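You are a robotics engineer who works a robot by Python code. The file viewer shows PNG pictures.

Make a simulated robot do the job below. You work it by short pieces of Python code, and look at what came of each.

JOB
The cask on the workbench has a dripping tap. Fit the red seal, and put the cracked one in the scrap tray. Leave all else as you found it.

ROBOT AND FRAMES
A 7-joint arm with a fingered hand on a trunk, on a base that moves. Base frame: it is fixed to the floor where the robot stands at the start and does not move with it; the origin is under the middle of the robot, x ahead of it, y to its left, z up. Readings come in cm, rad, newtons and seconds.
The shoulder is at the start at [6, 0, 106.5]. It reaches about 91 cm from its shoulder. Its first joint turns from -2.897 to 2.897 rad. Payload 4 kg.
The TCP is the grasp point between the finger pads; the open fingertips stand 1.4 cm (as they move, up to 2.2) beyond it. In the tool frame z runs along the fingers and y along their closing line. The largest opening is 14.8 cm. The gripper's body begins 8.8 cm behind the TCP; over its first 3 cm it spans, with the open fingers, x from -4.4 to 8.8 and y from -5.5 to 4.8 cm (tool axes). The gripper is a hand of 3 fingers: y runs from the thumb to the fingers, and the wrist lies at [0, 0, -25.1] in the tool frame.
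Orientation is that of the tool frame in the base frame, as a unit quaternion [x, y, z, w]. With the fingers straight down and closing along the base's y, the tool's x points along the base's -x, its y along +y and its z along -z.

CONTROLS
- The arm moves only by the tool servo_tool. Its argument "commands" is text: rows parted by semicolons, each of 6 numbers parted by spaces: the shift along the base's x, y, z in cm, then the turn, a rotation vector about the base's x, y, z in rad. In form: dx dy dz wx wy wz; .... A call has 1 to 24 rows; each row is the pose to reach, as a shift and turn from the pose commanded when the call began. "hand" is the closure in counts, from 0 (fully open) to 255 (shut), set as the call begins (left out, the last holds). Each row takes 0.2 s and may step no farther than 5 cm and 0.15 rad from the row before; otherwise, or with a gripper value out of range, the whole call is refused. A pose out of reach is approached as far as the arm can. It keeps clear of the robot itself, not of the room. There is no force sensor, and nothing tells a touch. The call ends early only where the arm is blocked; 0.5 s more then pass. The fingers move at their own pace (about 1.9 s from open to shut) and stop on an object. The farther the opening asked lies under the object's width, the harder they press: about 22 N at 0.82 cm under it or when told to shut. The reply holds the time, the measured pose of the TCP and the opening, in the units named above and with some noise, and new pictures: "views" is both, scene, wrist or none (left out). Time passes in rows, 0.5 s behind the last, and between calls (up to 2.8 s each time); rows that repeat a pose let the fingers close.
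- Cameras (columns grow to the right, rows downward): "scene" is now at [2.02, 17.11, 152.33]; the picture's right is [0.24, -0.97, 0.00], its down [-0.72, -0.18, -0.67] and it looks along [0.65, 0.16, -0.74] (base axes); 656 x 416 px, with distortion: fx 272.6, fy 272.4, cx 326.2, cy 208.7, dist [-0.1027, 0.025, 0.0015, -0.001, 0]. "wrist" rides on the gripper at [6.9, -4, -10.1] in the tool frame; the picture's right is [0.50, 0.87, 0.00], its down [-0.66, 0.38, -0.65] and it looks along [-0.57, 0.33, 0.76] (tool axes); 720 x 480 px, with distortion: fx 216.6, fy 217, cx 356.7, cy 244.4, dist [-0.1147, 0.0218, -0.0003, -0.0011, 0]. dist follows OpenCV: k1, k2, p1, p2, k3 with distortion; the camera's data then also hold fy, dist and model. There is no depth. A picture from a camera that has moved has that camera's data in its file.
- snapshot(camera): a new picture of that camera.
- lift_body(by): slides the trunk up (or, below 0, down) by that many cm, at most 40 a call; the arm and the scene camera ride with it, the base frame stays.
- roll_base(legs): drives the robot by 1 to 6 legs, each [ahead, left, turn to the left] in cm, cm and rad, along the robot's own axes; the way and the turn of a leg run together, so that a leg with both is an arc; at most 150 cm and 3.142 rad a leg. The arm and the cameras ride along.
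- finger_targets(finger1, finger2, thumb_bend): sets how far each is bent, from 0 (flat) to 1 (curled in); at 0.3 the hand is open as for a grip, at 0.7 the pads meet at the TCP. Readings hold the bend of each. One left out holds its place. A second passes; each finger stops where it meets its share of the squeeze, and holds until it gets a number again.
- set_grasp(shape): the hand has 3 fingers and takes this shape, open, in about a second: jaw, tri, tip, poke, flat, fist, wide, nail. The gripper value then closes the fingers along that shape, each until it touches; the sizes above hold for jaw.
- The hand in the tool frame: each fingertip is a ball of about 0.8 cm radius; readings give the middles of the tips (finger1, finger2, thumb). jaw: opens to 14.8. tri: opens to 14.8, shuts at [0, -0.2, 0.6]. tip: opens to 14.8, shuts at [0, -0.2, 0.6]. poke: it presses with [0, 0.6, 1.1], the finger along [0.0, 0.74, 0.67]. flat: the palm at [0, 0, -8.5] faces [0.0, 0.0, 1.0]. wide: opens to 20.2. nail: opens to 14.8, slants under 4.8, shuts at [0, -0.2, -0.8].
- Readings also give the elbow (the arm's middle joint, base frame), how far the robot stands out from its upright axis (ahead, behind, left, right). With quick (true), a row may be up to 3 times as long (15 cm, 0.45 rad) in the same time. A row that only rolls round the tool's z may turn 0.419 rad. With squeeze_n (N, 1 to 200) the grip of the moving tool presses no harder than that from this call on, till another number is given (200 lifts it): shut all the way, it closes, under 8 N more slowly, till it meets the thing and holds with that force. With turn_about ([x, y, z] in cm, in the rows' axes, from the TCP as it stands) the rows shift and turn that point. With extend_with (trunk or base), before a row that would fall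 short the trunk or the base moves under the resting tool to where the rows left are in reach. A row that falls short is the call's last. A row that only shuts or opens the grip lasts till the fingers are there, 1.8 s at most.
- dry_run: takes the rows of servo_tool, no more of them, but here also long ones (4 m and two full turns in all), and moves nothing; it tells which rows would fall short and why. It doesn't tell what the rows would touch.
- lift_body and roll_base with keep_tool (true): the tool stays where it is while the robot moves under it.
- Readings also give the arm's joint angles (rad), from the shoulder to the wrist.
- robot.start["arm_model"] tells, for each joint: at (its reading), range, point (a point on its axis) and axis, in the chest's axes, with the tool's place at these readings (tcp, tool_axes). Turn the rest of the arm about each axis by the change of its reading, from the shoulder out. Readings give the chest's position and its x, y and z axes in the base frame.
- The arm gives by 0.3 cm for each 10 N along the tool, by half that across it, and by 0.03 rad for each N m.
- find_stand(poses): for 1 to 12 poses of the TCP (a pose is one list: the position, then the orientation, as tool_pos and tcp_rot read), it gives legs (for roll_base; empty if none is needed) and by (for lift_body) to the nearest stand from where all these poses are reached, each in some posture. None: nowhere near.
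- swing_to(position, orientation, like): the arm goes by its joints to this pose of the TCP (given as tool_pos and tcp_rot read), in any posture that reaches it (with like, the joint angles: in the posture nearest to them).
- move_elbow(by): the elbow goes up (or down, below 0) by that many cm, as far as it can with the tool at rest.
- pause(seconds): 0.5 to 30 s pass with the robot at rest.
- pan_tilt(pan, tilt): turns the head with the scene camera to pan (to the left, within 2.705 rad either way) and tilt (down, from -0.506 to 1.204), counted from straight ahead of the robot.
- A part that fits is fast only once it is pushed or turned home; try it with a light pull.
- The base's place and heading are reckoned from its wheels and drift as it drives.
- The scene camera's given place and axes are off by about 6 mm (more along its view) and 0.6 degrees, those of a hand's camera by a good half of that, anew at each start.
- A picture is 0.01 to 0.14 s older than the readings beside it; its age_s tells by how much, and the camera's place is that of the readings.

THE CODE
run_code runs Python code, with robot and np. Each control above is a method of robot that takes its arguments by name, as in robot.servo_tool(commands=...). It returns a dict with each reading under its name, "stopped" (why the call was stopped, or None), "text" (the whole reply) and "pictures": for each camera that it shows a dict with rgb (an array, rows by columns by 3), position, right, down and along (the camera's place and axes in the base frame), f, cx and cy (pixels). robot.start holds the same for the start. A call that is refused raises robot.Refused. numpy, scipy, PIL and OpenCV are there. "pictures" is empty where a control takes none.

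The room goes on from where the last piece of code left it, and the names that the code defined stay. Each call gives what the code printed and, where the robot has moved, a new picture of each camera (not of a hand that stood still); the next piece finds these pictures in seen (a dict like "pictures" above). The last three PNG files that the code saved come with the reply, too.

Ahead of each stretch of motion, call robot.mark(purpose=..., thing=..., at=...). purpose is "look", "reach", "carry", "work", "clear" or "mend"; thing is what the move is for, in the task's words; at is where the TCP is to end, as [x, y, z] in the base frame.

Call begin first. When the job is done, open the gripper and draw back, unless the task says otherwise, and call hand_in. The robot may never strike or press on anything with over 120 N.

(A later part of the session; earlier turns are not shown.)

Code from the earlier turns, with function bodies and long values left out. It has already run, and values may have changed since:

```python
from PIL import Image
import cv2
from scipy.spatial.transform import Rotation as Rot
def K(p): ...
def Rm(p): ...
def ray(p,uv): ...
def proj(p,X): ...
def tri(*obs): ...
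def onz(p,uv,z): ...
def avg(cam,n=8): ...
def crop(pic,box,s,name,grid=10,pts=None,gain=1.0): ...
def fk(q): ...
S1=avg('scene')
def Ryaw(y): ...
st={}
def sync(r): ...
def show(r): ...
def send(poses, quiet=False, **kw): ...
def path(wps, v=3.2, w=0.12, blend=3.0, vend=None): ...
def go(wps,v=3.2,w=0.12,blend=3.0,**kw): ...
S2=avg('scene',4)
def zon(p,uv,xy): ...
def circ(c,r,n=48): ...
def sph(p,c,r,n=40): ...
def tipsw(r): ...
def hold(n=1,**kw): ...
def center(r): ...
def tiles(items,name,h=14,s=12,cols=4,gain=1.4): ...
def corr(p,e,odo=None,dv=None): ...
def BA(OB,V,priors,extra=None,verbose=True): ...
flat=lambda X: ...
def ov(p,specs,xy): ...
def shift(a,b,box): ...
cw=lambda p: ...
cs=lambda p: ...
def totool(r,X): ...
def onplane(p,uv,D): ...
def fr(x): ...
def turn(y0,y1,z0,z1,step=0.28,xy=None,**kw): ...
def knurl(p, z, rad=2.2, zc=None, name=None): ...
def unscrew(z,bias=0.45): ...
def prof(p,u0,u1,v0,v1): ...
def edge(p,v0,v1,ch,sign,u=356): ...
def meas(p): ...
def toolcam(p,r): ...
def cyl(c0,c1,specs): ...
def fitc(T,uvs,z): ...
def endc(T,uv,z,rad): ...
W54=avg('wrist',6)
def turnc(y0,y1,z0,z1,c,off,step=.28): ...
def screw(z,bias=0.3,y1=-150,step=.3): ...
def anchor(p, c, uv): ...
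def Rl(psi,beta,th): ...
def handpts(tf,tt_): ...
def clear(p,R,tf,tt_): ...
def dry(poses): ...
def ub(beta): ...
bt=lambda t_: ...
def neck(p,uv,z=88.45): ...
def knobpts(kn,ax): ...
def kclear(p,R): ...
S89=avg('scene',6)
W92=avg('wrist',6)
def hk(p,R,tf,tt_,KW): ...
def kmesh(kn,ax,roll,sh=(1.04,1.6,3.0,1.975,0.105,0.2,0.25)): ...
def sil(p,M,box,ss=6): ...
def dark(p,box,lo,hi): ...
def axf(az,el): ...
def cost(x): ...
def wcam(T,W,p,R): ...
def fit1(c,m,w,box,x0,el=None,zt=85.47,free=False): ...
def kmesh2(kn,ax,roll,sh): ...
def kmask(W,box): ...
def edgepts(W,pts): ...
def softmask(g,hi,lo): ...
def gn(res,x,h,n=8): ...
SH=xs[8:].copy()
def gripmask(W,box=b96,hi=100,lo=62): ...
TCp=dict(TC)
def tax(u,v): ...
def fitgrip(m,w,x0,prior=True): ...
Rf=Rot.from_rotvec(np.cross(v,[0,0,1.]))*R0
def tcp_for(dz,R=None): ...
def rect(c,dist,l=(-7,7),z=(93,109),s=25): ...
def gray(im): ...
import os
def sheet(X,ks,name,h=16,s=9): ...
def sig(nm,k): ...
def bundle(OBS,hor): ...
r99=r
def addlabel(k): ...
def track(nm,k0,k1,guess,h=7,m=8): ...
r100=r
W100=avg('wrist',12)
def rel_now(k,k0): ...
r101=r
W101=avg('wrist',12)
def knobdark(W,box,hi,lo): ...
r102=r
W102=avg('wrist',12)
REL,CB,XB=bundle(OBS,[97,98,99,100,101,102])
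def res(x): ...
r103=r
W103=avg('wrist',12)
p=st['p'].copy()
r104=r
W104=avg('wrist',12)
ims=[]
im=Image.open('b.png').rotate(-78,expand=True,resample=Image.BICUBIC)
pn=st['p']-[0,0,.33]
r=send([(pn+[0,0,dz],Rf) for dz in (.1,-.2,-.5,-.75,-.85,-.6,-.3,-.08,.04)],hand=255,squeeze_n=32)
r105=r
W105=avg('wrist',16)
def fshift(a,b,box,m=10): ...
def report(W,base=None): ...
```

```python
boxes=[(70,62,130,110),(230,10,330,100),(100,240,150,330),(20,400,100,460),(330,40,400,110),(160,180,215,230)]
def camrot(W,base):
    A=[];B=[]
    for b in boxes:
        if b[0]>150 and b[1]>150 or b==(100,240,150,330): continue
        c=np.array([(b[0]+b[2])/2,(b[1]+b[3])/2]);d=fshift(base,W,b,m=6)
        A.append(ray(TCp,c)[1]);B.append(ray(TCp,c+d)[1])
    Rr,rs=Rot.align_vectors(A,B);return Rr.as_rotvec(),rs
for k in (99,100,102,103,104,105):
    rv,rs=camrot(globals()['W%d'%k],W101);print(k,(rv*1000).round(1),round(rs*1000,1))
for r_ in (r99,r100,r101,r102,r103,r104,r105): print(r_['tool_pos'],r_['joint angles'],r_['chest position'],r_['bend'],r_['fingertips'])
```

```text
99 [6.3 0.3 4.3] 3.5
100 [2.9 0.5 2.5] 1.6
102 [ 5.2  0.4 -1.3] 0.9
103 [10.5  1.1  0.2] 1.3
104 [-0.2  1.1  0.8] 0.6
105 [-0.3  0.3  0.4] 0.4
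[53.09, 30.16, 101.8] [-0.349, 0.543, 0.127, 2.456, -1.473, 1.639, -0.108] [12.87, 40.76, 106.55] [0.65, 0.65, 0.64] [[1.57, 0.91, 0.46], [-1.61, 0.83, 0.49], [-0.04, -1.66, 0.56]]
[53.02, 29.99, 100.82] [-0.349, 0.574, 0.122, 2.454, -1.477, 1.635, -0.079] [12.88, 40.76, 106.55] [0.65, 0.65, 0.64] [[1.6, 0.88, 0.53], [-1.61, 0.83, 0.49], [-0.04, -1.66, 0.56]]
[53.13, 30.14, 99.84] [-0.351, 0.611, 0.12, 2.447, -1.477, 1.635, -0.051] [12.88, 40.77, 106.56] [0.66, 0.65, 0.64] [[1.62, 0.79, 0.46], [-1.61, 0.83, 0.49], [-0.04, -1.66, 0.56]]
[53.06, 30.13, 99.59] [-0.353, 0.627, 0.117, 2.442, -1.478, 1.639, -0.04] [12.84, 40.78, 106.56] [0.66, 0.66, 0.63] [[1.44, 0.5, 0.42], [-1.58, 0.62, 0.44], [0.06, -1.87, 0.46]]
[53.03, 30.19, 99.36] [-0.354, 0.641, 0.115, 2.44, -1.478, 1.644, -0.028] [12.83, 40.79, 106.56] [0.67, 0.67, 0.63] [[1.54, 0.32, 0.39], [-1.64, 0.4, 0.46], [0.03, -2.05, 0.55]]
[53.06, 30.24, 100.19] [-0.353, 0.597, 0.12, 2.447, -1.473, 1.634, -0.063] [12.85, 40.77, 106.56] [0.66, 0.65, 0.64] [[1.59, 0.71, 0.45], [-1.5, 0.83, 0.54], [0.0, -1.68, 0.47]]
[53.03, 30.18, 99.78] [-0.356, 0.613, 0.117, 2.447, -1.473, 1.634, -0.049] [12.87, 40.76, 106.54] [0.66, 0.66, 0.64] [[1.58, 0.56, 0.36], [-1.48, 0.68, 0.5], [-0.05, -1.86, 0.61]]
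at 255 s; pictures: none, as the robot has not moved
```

```python
r=send([(pn+[0,0,.2],Rf)]);r106=r
W106=avg('wrist',16)
report(W106);report(W106,W105)
rv,rs=camrot(W106,W101);print((rv*1000).round(1))
crop(W106,(315,180,435,290),8,'a.png',gain=1.8)
```

```text
t 256.0 pos [52.98, 30.25, 99.96] err [-0.01  0.22  0.03] roterr [ 0.003 -0.001  0.002] w 2.25 tips [[1.58, 0.56, 0.36], [-1.48, 0.68, 0.5], [-0.05, -1.86, 0.61]] j [-0.356, 0.604, 0.119, 2.449, -1.473, 1.634, -0.056] stop None
knob [-2.5  -1.96] cap [1.62 0.12] hand rise cm 0.12 knob down in grip -0.21 knob lift 0.32
knob [0.21 0.21] cap [3.  1.5] hand rise cm 0.26 knob down in grip 0.02 knob lift 0.24
[0.  0.1 1. ]
at 256 s; pictures: scene, wrist, a.png
```

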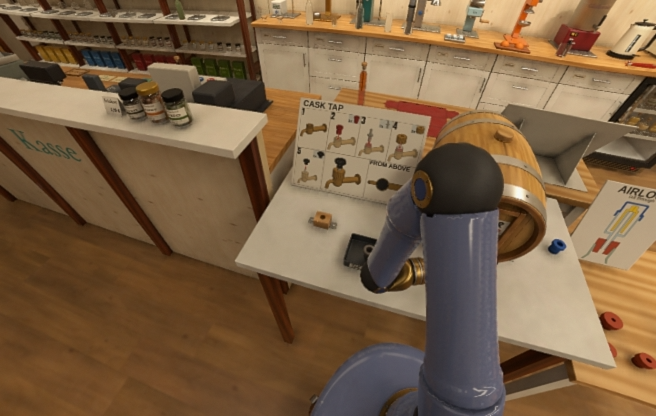

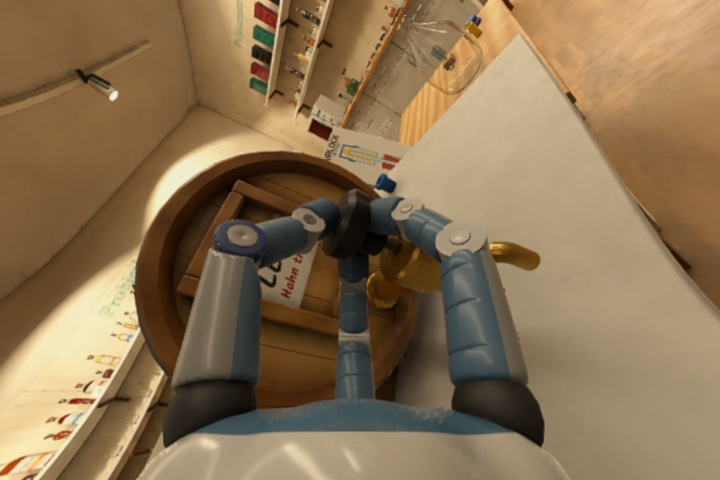

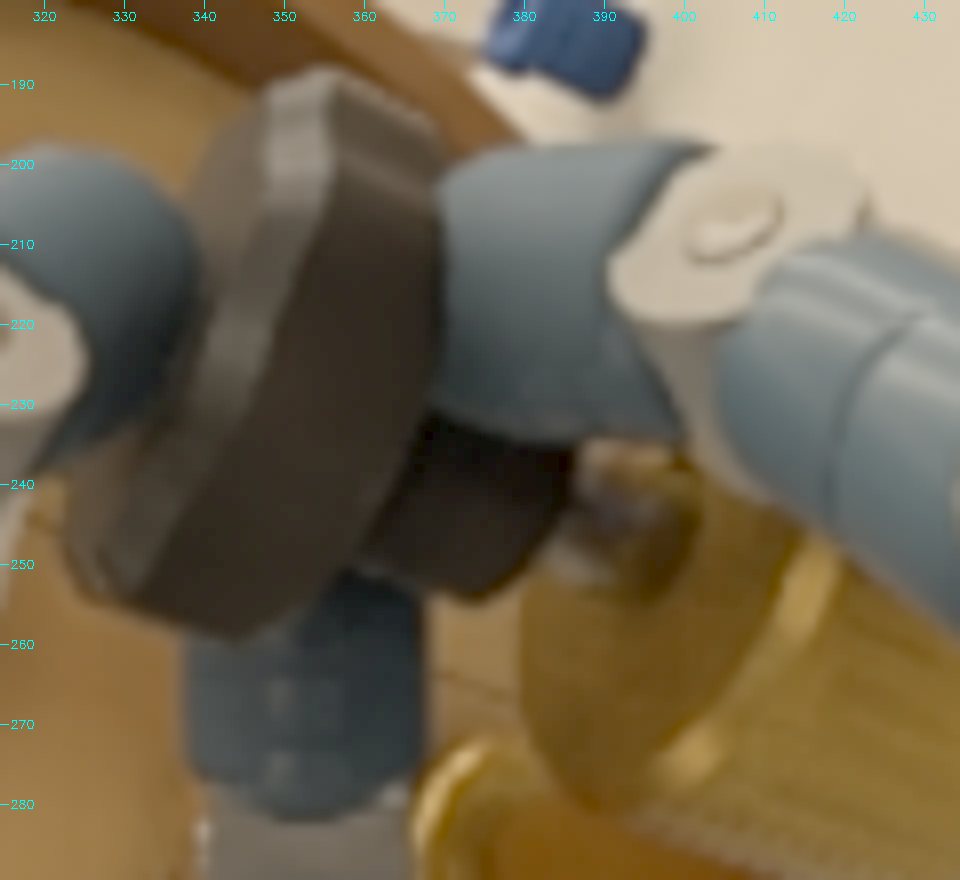

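```python
ims=[]
for k,zc in ((54,96.4),(29,96.4)):
    W=globals()['W%d'%k];c=cw(W);u,v=proj(c,[53.3,29.42,97.5])[0];u,v=int(u),int(v)
    crop(W,(u-35,v-45,u+35,v+45),9,'t.png',gain=1.4);ims.append(np.array(Image.open('t.png')))
Image.fromarray(np.hstack(ims)).save('a.png')
ims=[]
for k in (7,77):
    W=globals()['W%d'%k];c=CB[k];u,v=proj(c,[53.3,29.42,97.5])[0];u,v=int(u),int(v)
    crop(W,(u-32,v-32,u+32,v+32),11,'t.png',gain=1.4,pts=ov(c,[(97.1,2.1),(99.72,.48)],XB['sp'][:2]));ims.append(np.array(Image.open('t.png')))
Image.fromarray(np.hstack(ims)).save('b.png');os.remove('t.png')
ims=[]
for S in (S1,S2):
    u,v=proj(cs(S),[53.3,29.42,98.5])[0];u,v=int(u),int(v)
    crop(S,(u-25,v-25,u+25,v+30),12,'t.png',gain=1.4);ims.append(np.array(Image.open('t.png')));print(S['position'])
Image.fromarray(np.hstack(ims)).save('c.png');os.remove('t.png')
```

```text
[ 14.8   57.8  152.34]
[ 14.8   57.84 152.33]
at 256 s; pictures: a.png, b.png, c.png
```

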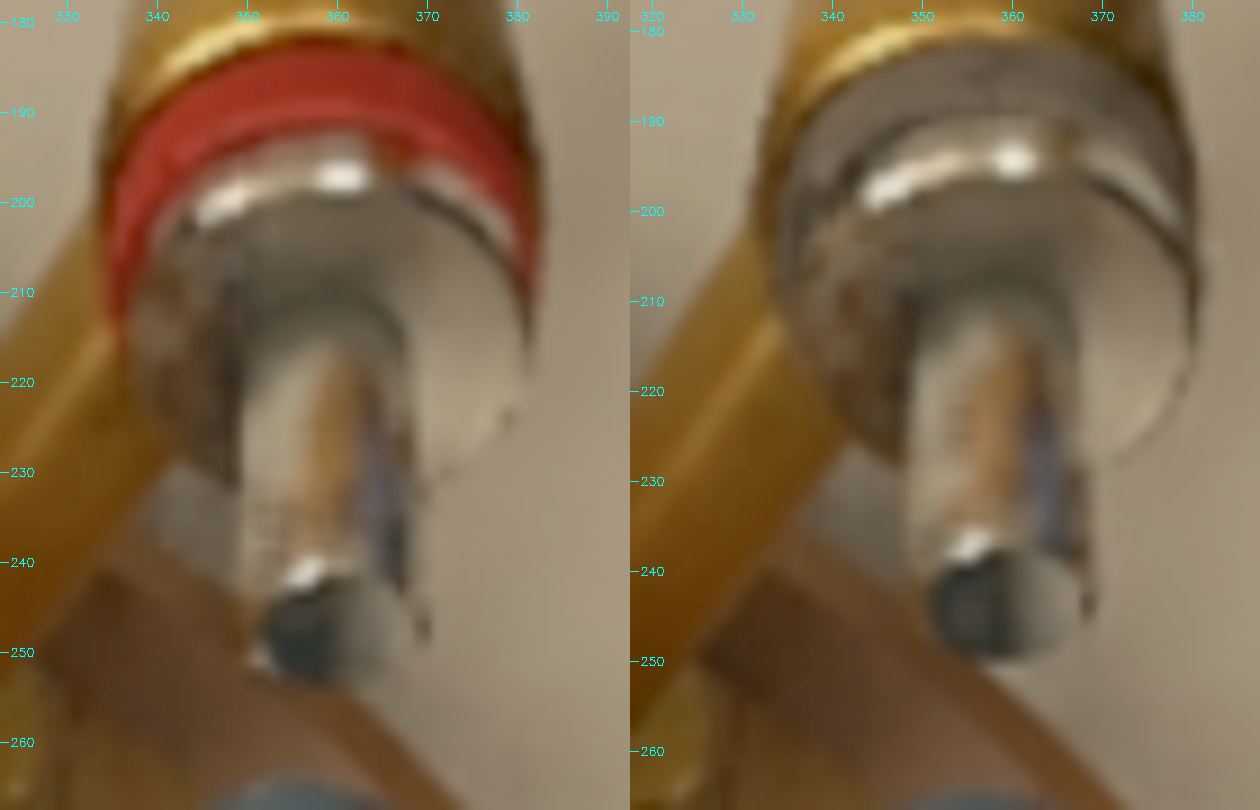

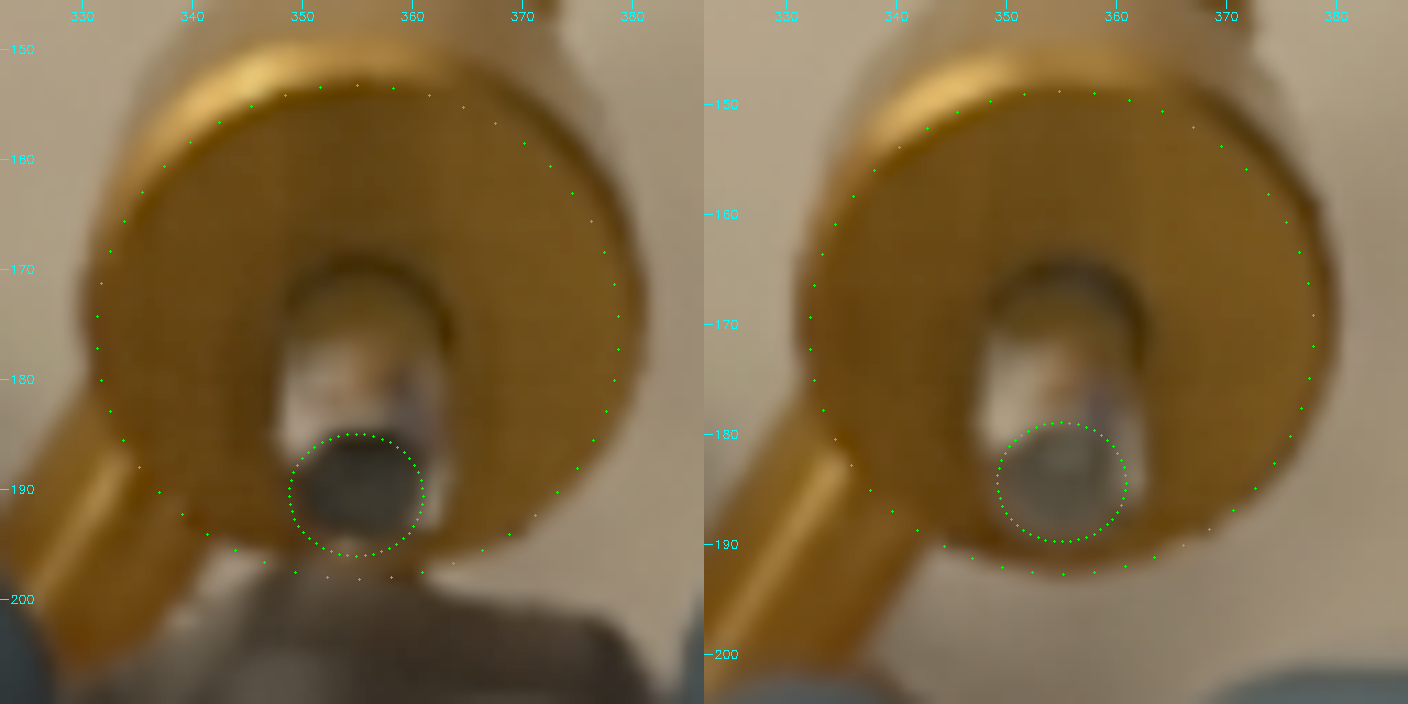

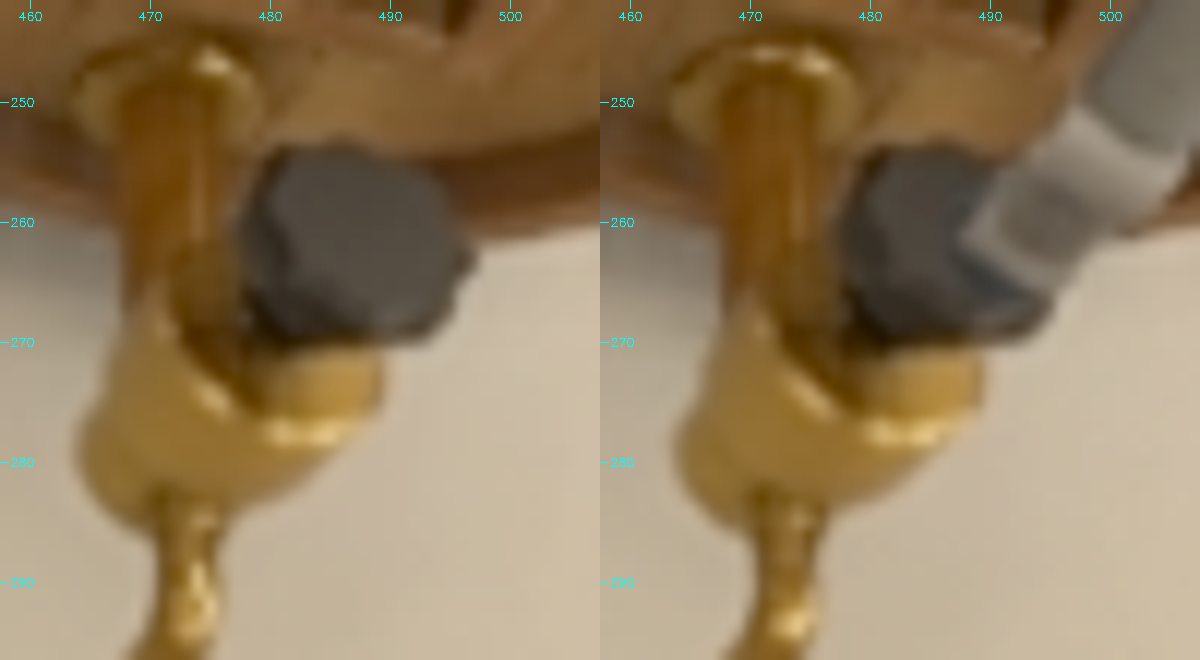

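```python
c=cw(W54);print('collar top',zon(c,(359,216),XB['sp'][:2]),'spindle top',zon(c,(359.5,247.3),XB['sp'][:2]))
from scipy.ndimage import map_coordinates
def edgefit(items,x0,n=4):
    # items: (camera, rgb, function of x giving 3D rings, list of ring-point masks) ; not used
    pass
CC=np.array([53.28,29.42])
ims=[]
for k,zn in ((3,98.05),(2,98.05)):
    W=globals()['W%d'%k];c=CB[k];u,v=proj(c,[*CC,98.8])[0];u,v=int(u),int(v)
    M=kmesh2(np.array([*CC,zn]),[0,0,1.],-.05,SH)
    crop(W,(u-42,v-48,u+42,v+48),9,'t.png',gain=1.6,pts=np.vstack([ov(c,[(97.1,2.15)],CC),proj(c,M[[3,4]].reshape(-1,3))]));ims.append(np.array(Image.open('t.png')))
Image.fromarray(np.hstack(ims)).save('a.png')
ims=[]
for k in (101,102):
    W=globals()['W%d'%k];c=CB[k]
    M=kmesh2(np.array([*XB['sp'][:2],98.2]),[0,0,1.],0.3,SH)
    crop(W,(315,180,430,290),7.5,'t.png',gain=1.8,pts=np.vstack([ov(c,[(97.1,2.15),(97.1,.7)],CC),proj(c,M[[0,2,5]].reshape(-1,3))]));ims.append(np.array(Image.open('t.png')))
Image.fromarray(np.hstack(ims)).save('b.png');os.remove('t.png')
```

```text
collar top [53.27 29.48 96.64] spindle top [53.27 29.48 99.74]
at 256 s; pictures: a.png, b.png
```

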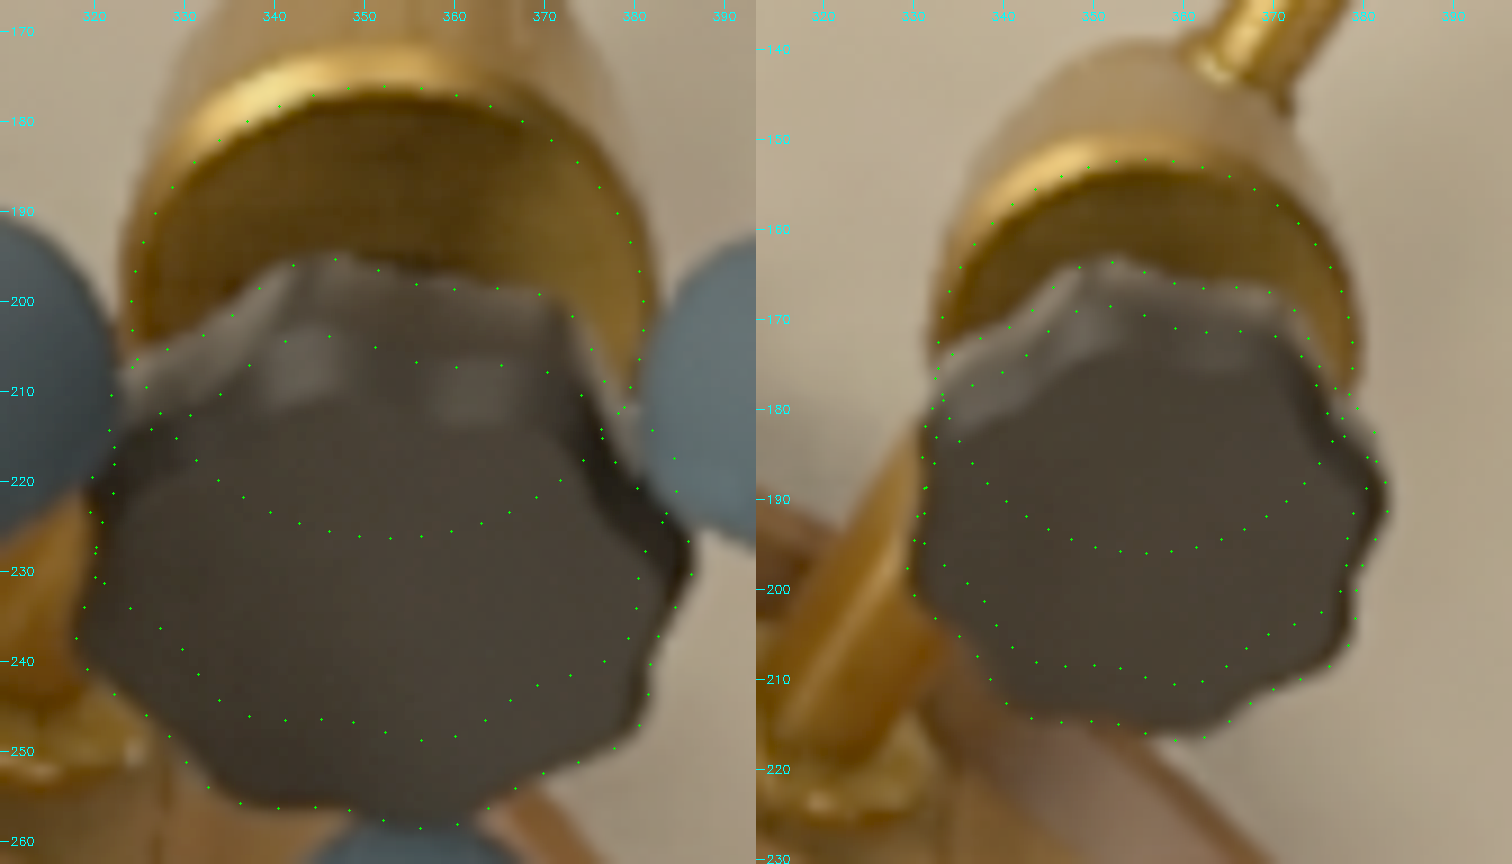

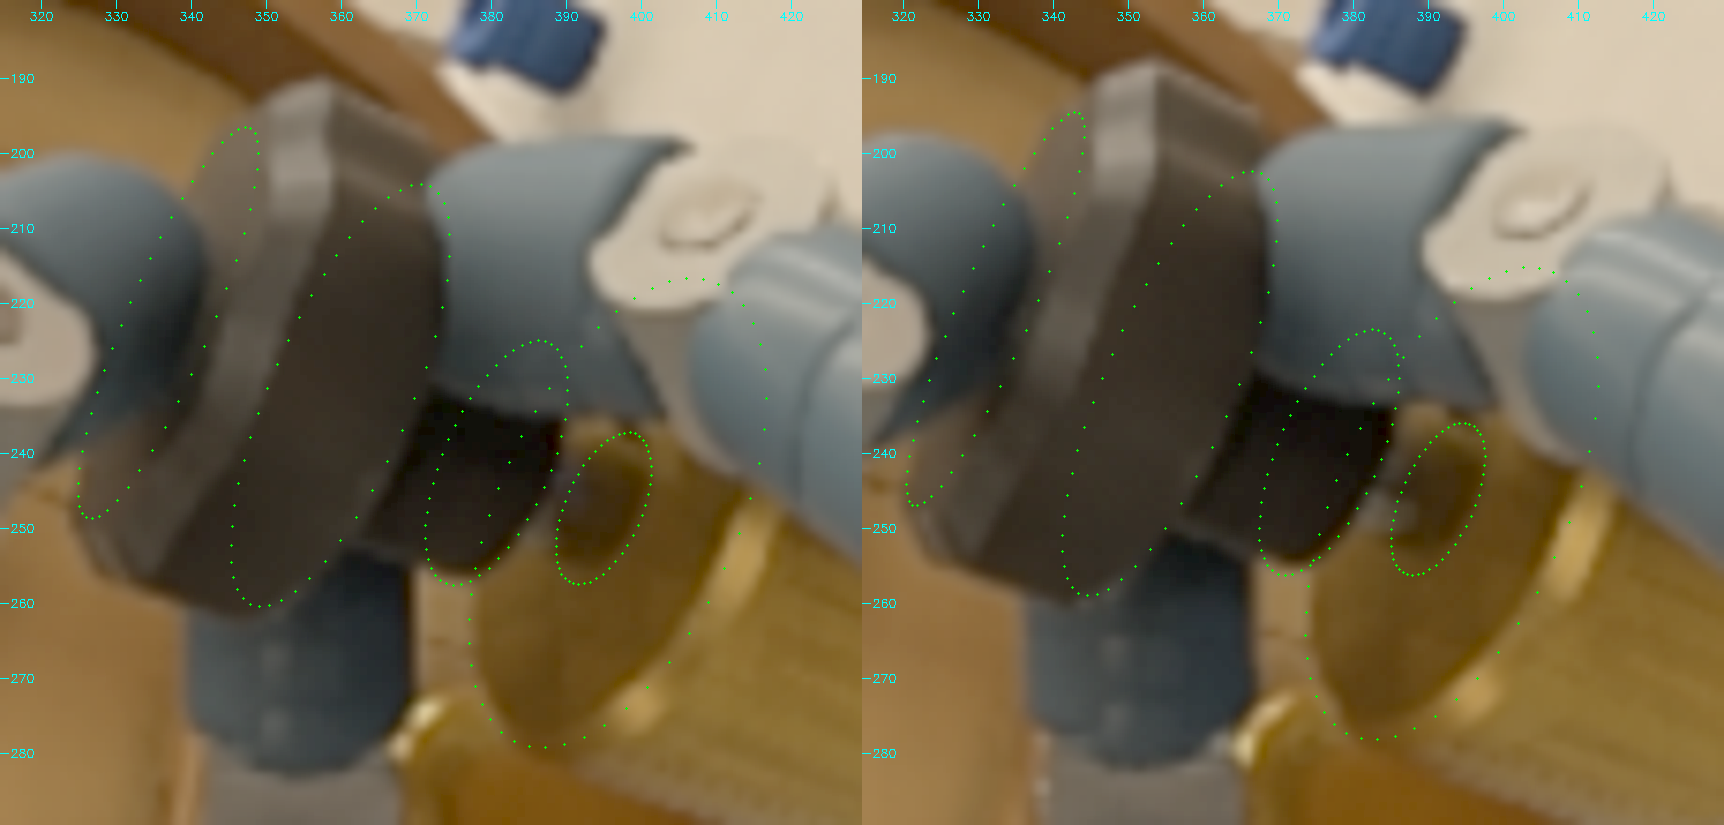

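```python
robot.mark(purpose='work',thing='tap knob',at=[53.05,30.15,99.1])
r=send([(pn+[0,0,dz],Rf) for dz in (0,-.35,-.7,-1.0,-1.25,-1.45)],hand=255,squeeze_n=55);r107=r
W107=avg('wrist',16)
report(W107,W103)
k_=np.mean([fshift(W103,W107,b) for b in ((357,234,377,256),(319,232,359,262),(335,182,365,211))],0);c_=fshift(W103,W107,(371,249,418,281));print(k_,c_)
rv,rs=camrot(W107,W101);print((rv*1000).round(1))
crop(W107,(305,170,435,290),7.5,'a.png',gain=1.8)
```

```text
t 257.5 pos [53.1, 30.15, 99.1] err [0.11 0.12 0.82] roterr [-0.017 -0.01  -0.001] w 2.4 tips [[1.45, 0.17, 0.29], [-1.44, 0.17, 0.53], [-0.04, -2.38, 0.66]] j [-0.361, 0.658, 0.108, 2.433, -1.475, 1.648, -0.016] stop None
knob [-3.29 -1.92] cap [-4.38 -1.62] hand rise cm -0.36 knob down in grip -0.25 knob lift -0.10
[-3.66666667 -2.04166667] [-4.25 -1.5 ]
[14.7  2.1 -0.2]
at 258 s; pictures: scene, wrist, a.png
```

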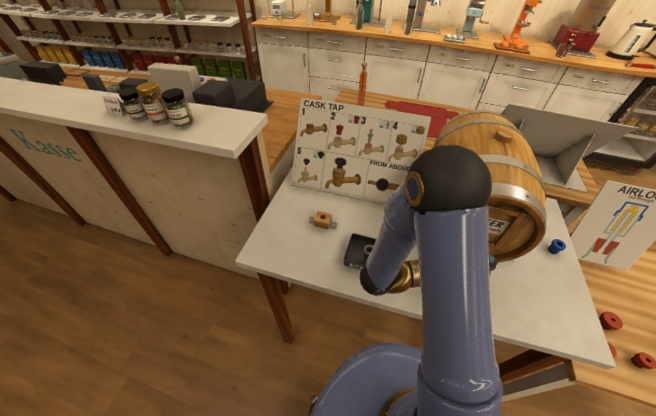

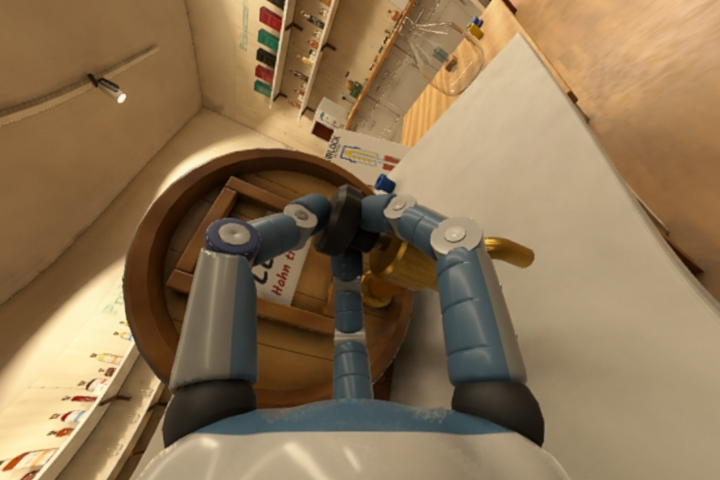

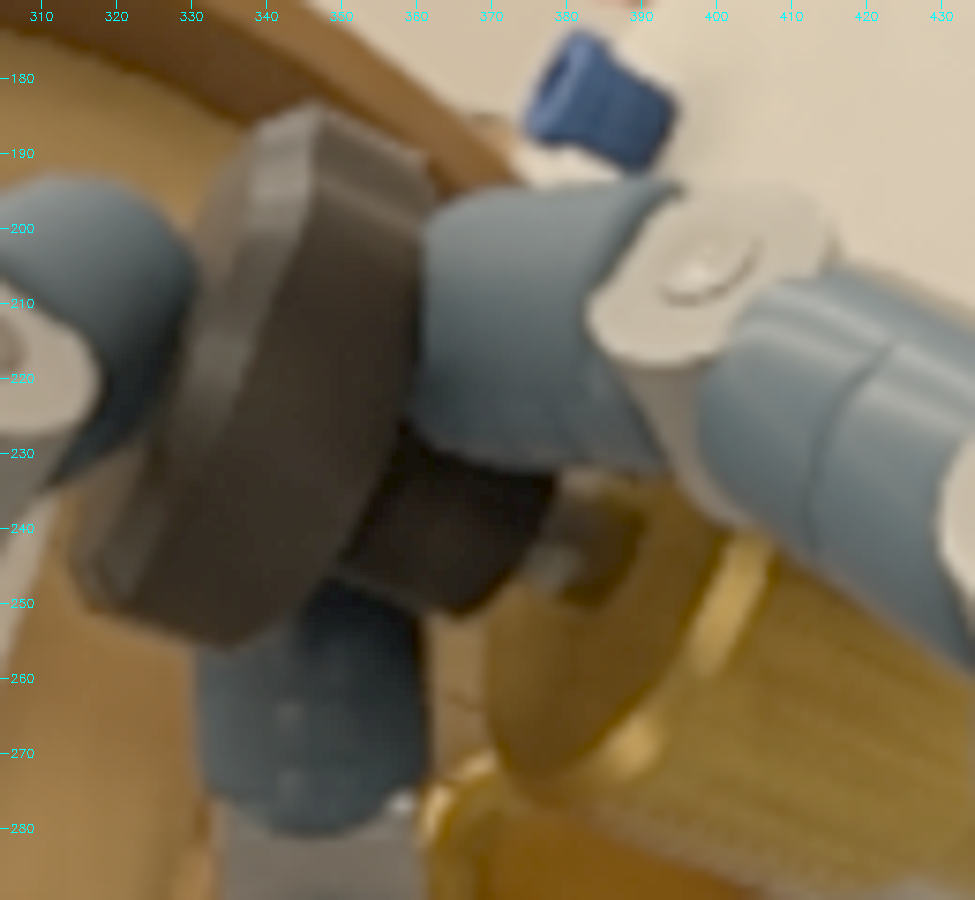

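```python
zt=Rf.apply([0,0,1.]);q0=pn+[0,0,-.1]
end=q0-17*zt+[-1,0,6]
sv=dict(st);st['p']=q0.copy()
back=path([(q0-4.5*zt,Rf),(end,Rf)],v=2.6,blend=1.5);st.update(sv)
for q,R in back: print(q.round(1),clear(q+[0,-.15,.3],R,2.9,2.9))
print(dry(back))
robot.mark(purpose='clear',thing='tap knob',at=list(end.round(1)))
r=send([(pn+[0,0,dz],Rf) for dz in (-1.0,-.55)],squeeze_n=20)
r=send([(pn+[0,0,-.25],Rf),(q0,Rf),(q0-.05*zt,Rf)]+back,hand=184);r108=r
W108=avg('wrist',12);S108=avg('scene',16)
u,v=proj(cw(W108),[53.3,29.42,98])[0]
crop(W108,(u-50,v-50,u+50,v+50),9,'a.png',gain=1.6)
ims=[]
for S in (S1,S108):
    crop(S,(457,242,507,302),12,'t.png',gain=1.4);ims.append(np.array(Image.open('t.png')))
Image.fromarray(np.hstack(ims)).save('b.png');os.remove('t.png')
```

```text
[52.8 30.6 99.6] {'table': 9.2, 'cask': 4.3, 'tray': 9.4, 'block': 22.7, 'tap': 0.2}
[52.2 32.2 99.7] {'table': 9.3, 'cask': 5.0, 'tray': 9.3, 'block': 22.3, 'tap': 0.7}
[51.4 34.4 99.9] {'table': 9.5, 'cask': 6.0, 'tray': 9.2, 'block': 22.1, 'tap': 2.4}
[ 50.5  36.4 100.8] {'table': 10.4, 'cask': 7.1, 'tray': 10.0, 'block': 22.4, 'tap': 4.5}
[ 49.6  38.3 101.8] {'table': 11.4, 'cask': 8.1, 'tray': 10.7, 'block': 23.1, 'tap': 6.7}
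[ 48.8  40.2 102.8] {'table': 13.0, 'cask': 9.1, 'tray': 11.3, 'block': 23.9, 'tap': 9.0}
[ 47.9  42.2 103.8] {'table': 14.0, 'cask': 10.4, 'tray': 12.1, 'block': 24.8, 'tap': 11.3}
[ 47.   44.1 104.8] {'table': 15.0, 'cask': 11.9, 'tray': 13.2, 'block': 25.9, 'tap': 13.6}
[ 46.4  45.5 105.6] {'table': 15.7, 'cask': 13.0, 'tray': 14.1, 'block': 26.2, 'tap': 15.3}
[ 46.2  46.  105.8] {'table': 16.0, 'cask': 13.4, 'tray': 14.4, 'block': 26.2, 'tap': 15.9}
every row is in reach
fingertips at the last pose, as now bent (base frame): [[44.9, 45.3, 105.7], [47.7, 46.3, 105.7], [46.4, 45.4, 108.3]]
t 258.3 pos [53.06, 30.24, 99.54] err [0.07 0.21 0.36] roterr [-0.005 -0.002  0.002] w 2.26 tips [[1.47, 0.47, 0.34], [-1.49, 0.52, 0.4], [0.0, -2.08, 0.56]] j [-0.361, 0.63, 0.113, 2.44, -1.473, 1.637, -0.038] stop None
t 261.4 pos [46.21, 46.21, 105.8] err [ 0.03  0.21 -0.03] roterr [0.    0.002 0.002] w 4.11 tips [[2.51, 1.41, 0.69], [-2.5, 1.4, 0.56], [-0.02, -2.86, 0.56]] j [-0.784, 0.49, 0.239, 2.267, -0.988, 1.876, -0.232] stop None
at 261 s; pictures: scene, wrist, a.png, b.png
```

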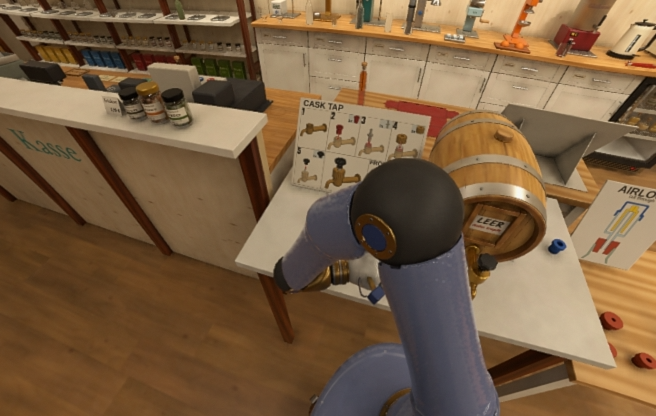

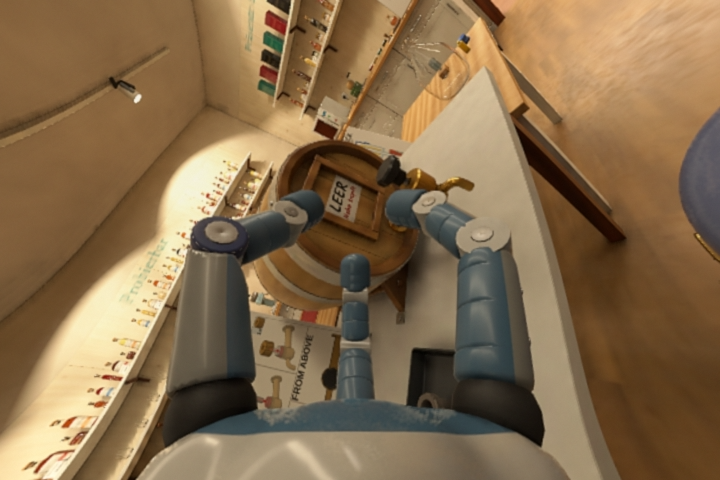

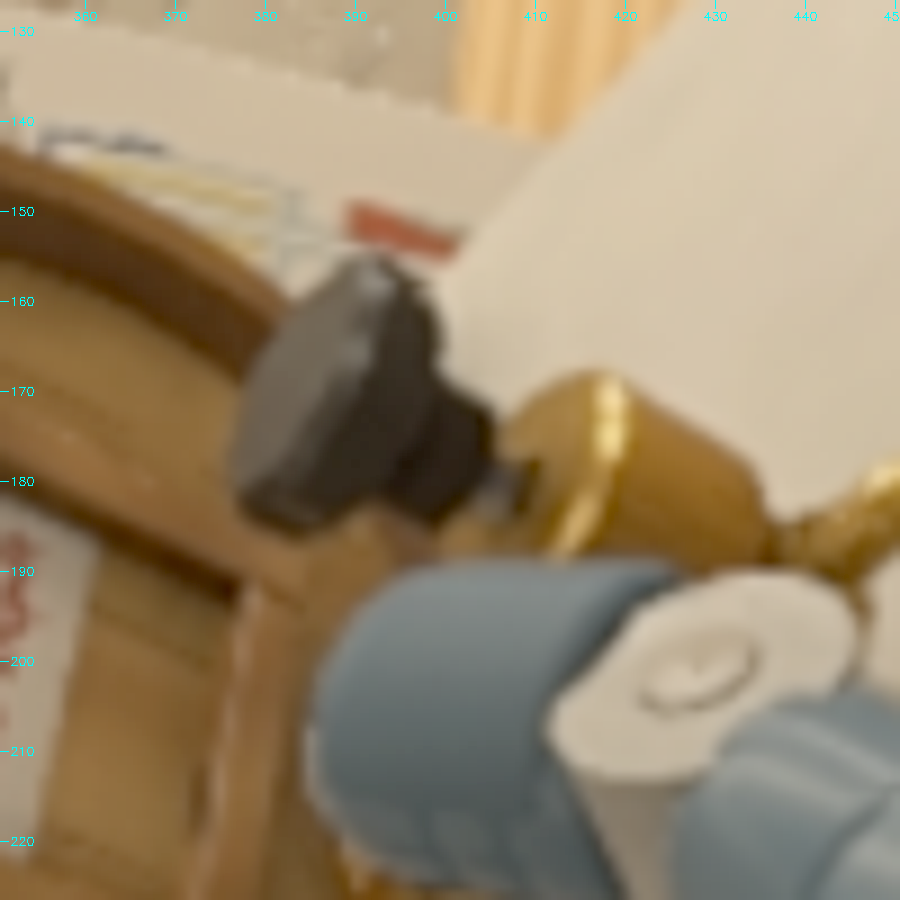

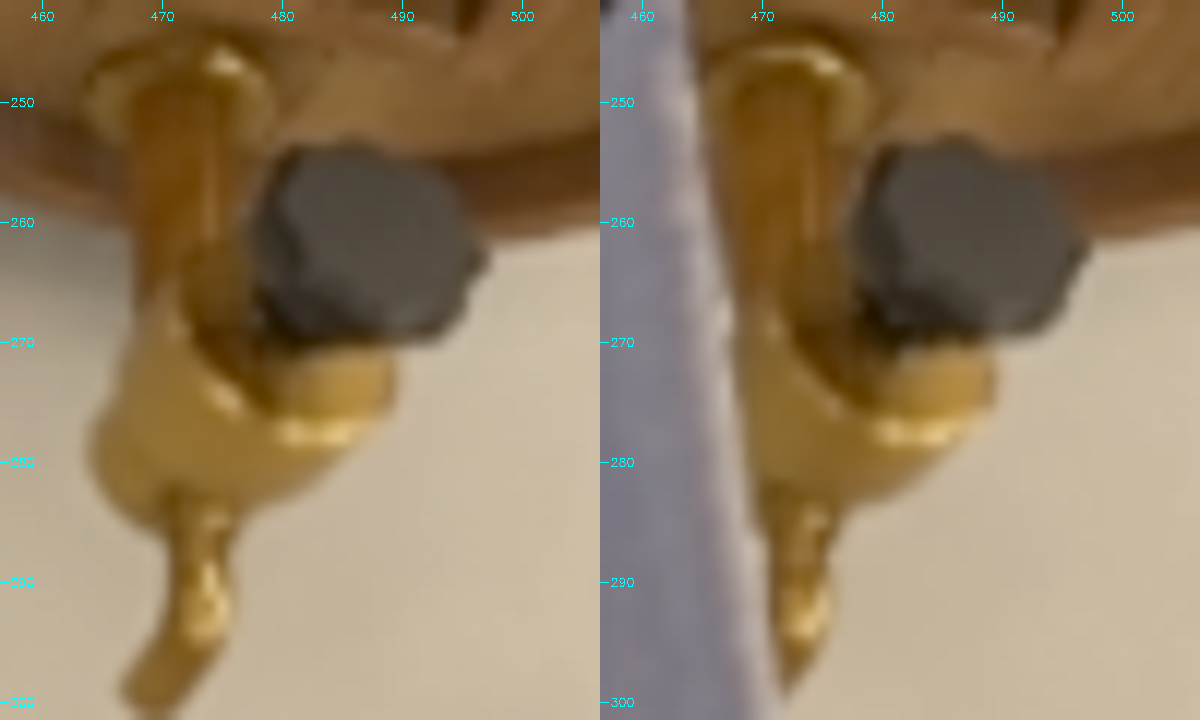

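```python
for S in (S1,S2):
    print('knob',fshift(S,S108,(476,251,499,272) if S is S1 else (476,251,487,272),m=4),'cap',fshift(S,S108,(472,272,492,284),m=4),'label',fshift(S,S108,(478,215,505,235),m=4),'flange',fshift(S,S108,(470,241,482,252),m=4))
def cen(S):
    g=S['rgb'][248:276,473:502].astype(float);ratio=g[...,2]/np.maximum(g[...,0],1)
    m=np.clip((ratio-.35)/.3,0,1)*np.clip((150-g[...,0])/70,0,1);yy,xx=np.mgrid[248:276,473:502]
    return np.array([(m*xx).sum(),(m*yy).sum()])/m.sum(),m.sum()
print(cen(S1),cen(S108))
c=cs(S108);P0=np.array([53.3,29.42,100.5])
for d in np.eye(3): print(d,(proj(c,P0+d)-proj(c,P0)).round(2))
# side view now
addlabel(108)
c=corr(cw(W108),np.zeros(7),dv=np.array([.1,-.28,.15,0,0,0]))
M=kmesh2(np.array([*XB['sp'][:2],98.15]),[0,0,1.],0.3,SH)
crop(W108,(365,140,445,200),12,'a.png',gain=1.7,pts=np.vstack([ov(c,[(97.1,2.15)],CC),proj(c,M[[0,2,5]].reshape(-1,3))]))
a_=np.hstack([cv2.resize(S['rgb'][100:380,230:640],None,fx=2.3,fy=2.3,interpolation=cv2.INTER_CUBIC) for S in (S1,S89)]);Image.fromarray(a_).save('b.png')
```

```text
knob [ 0.   -0.25] cap [-0.125  0.   ] label [-0.125  0.   ] flange [-0.25  -0.125]
knob [ 0.125 -0.25 ] cap [-0.125  0.   ] label [0. 0.] flange [-0.125  0.   ]
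(array([487.53335042, 262.10690708]), np.float64(214.5546644995742)) (array([487.57373592, 261.75586876]), np.float64(214.5522610891844))
[1. 0. 0.] [[-0.58 -3.7 ]]
[0. 1. 0.] [[-4.39 -0.85]]
[0. 0. 1.] [[ 1.98 -2.34]]
 L(0,2) E1(-1,3) E2(-2,3) R(-3,4) hn(-2,2) tro(-3,3)
at 261 s; pictures: a.png, b.png
```

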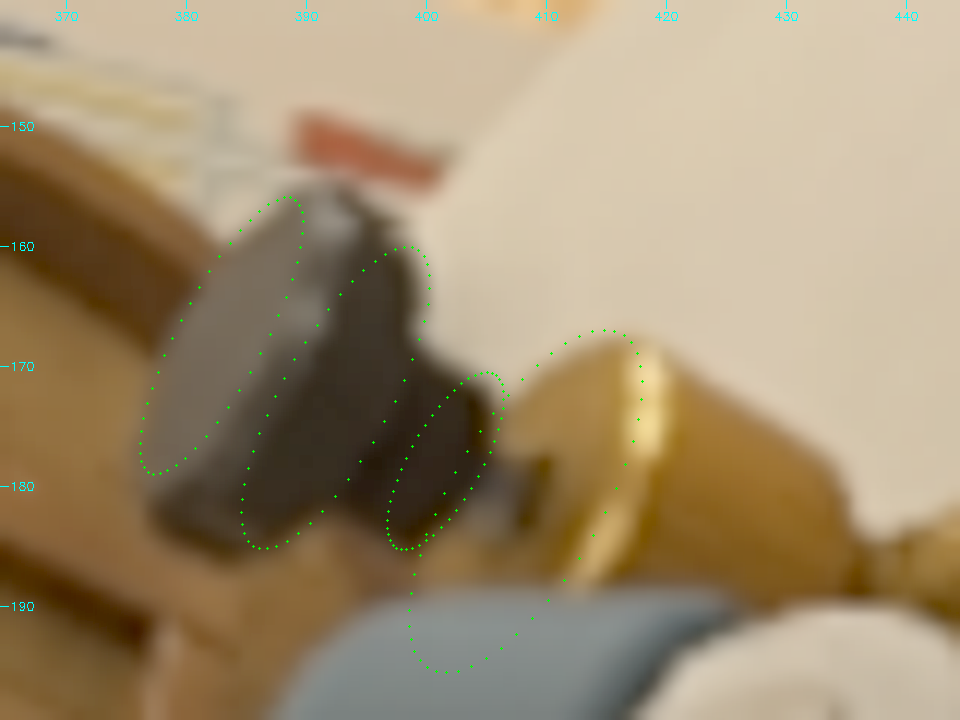

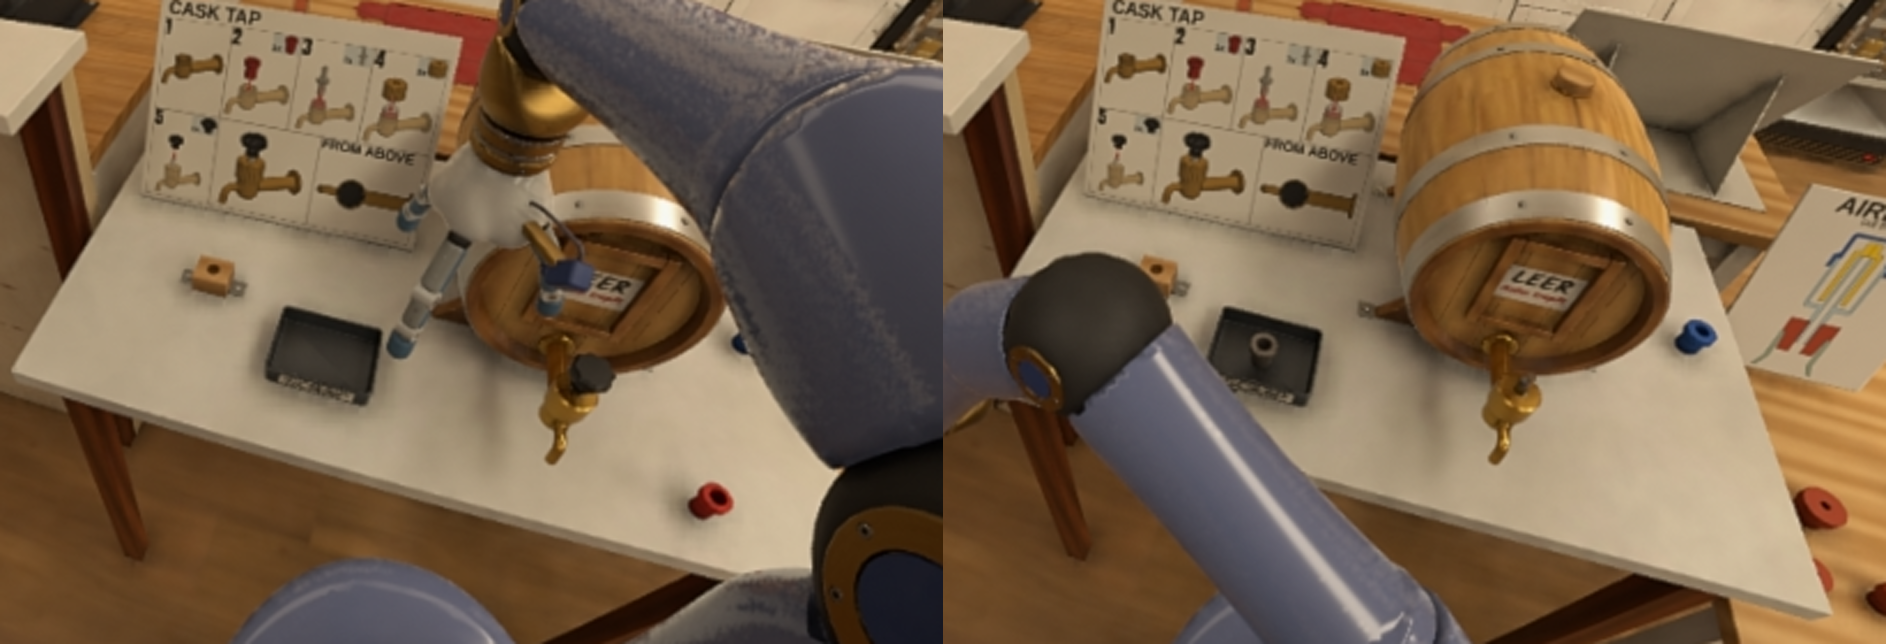

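Request:
hand_in()

```text
Handed in.
```

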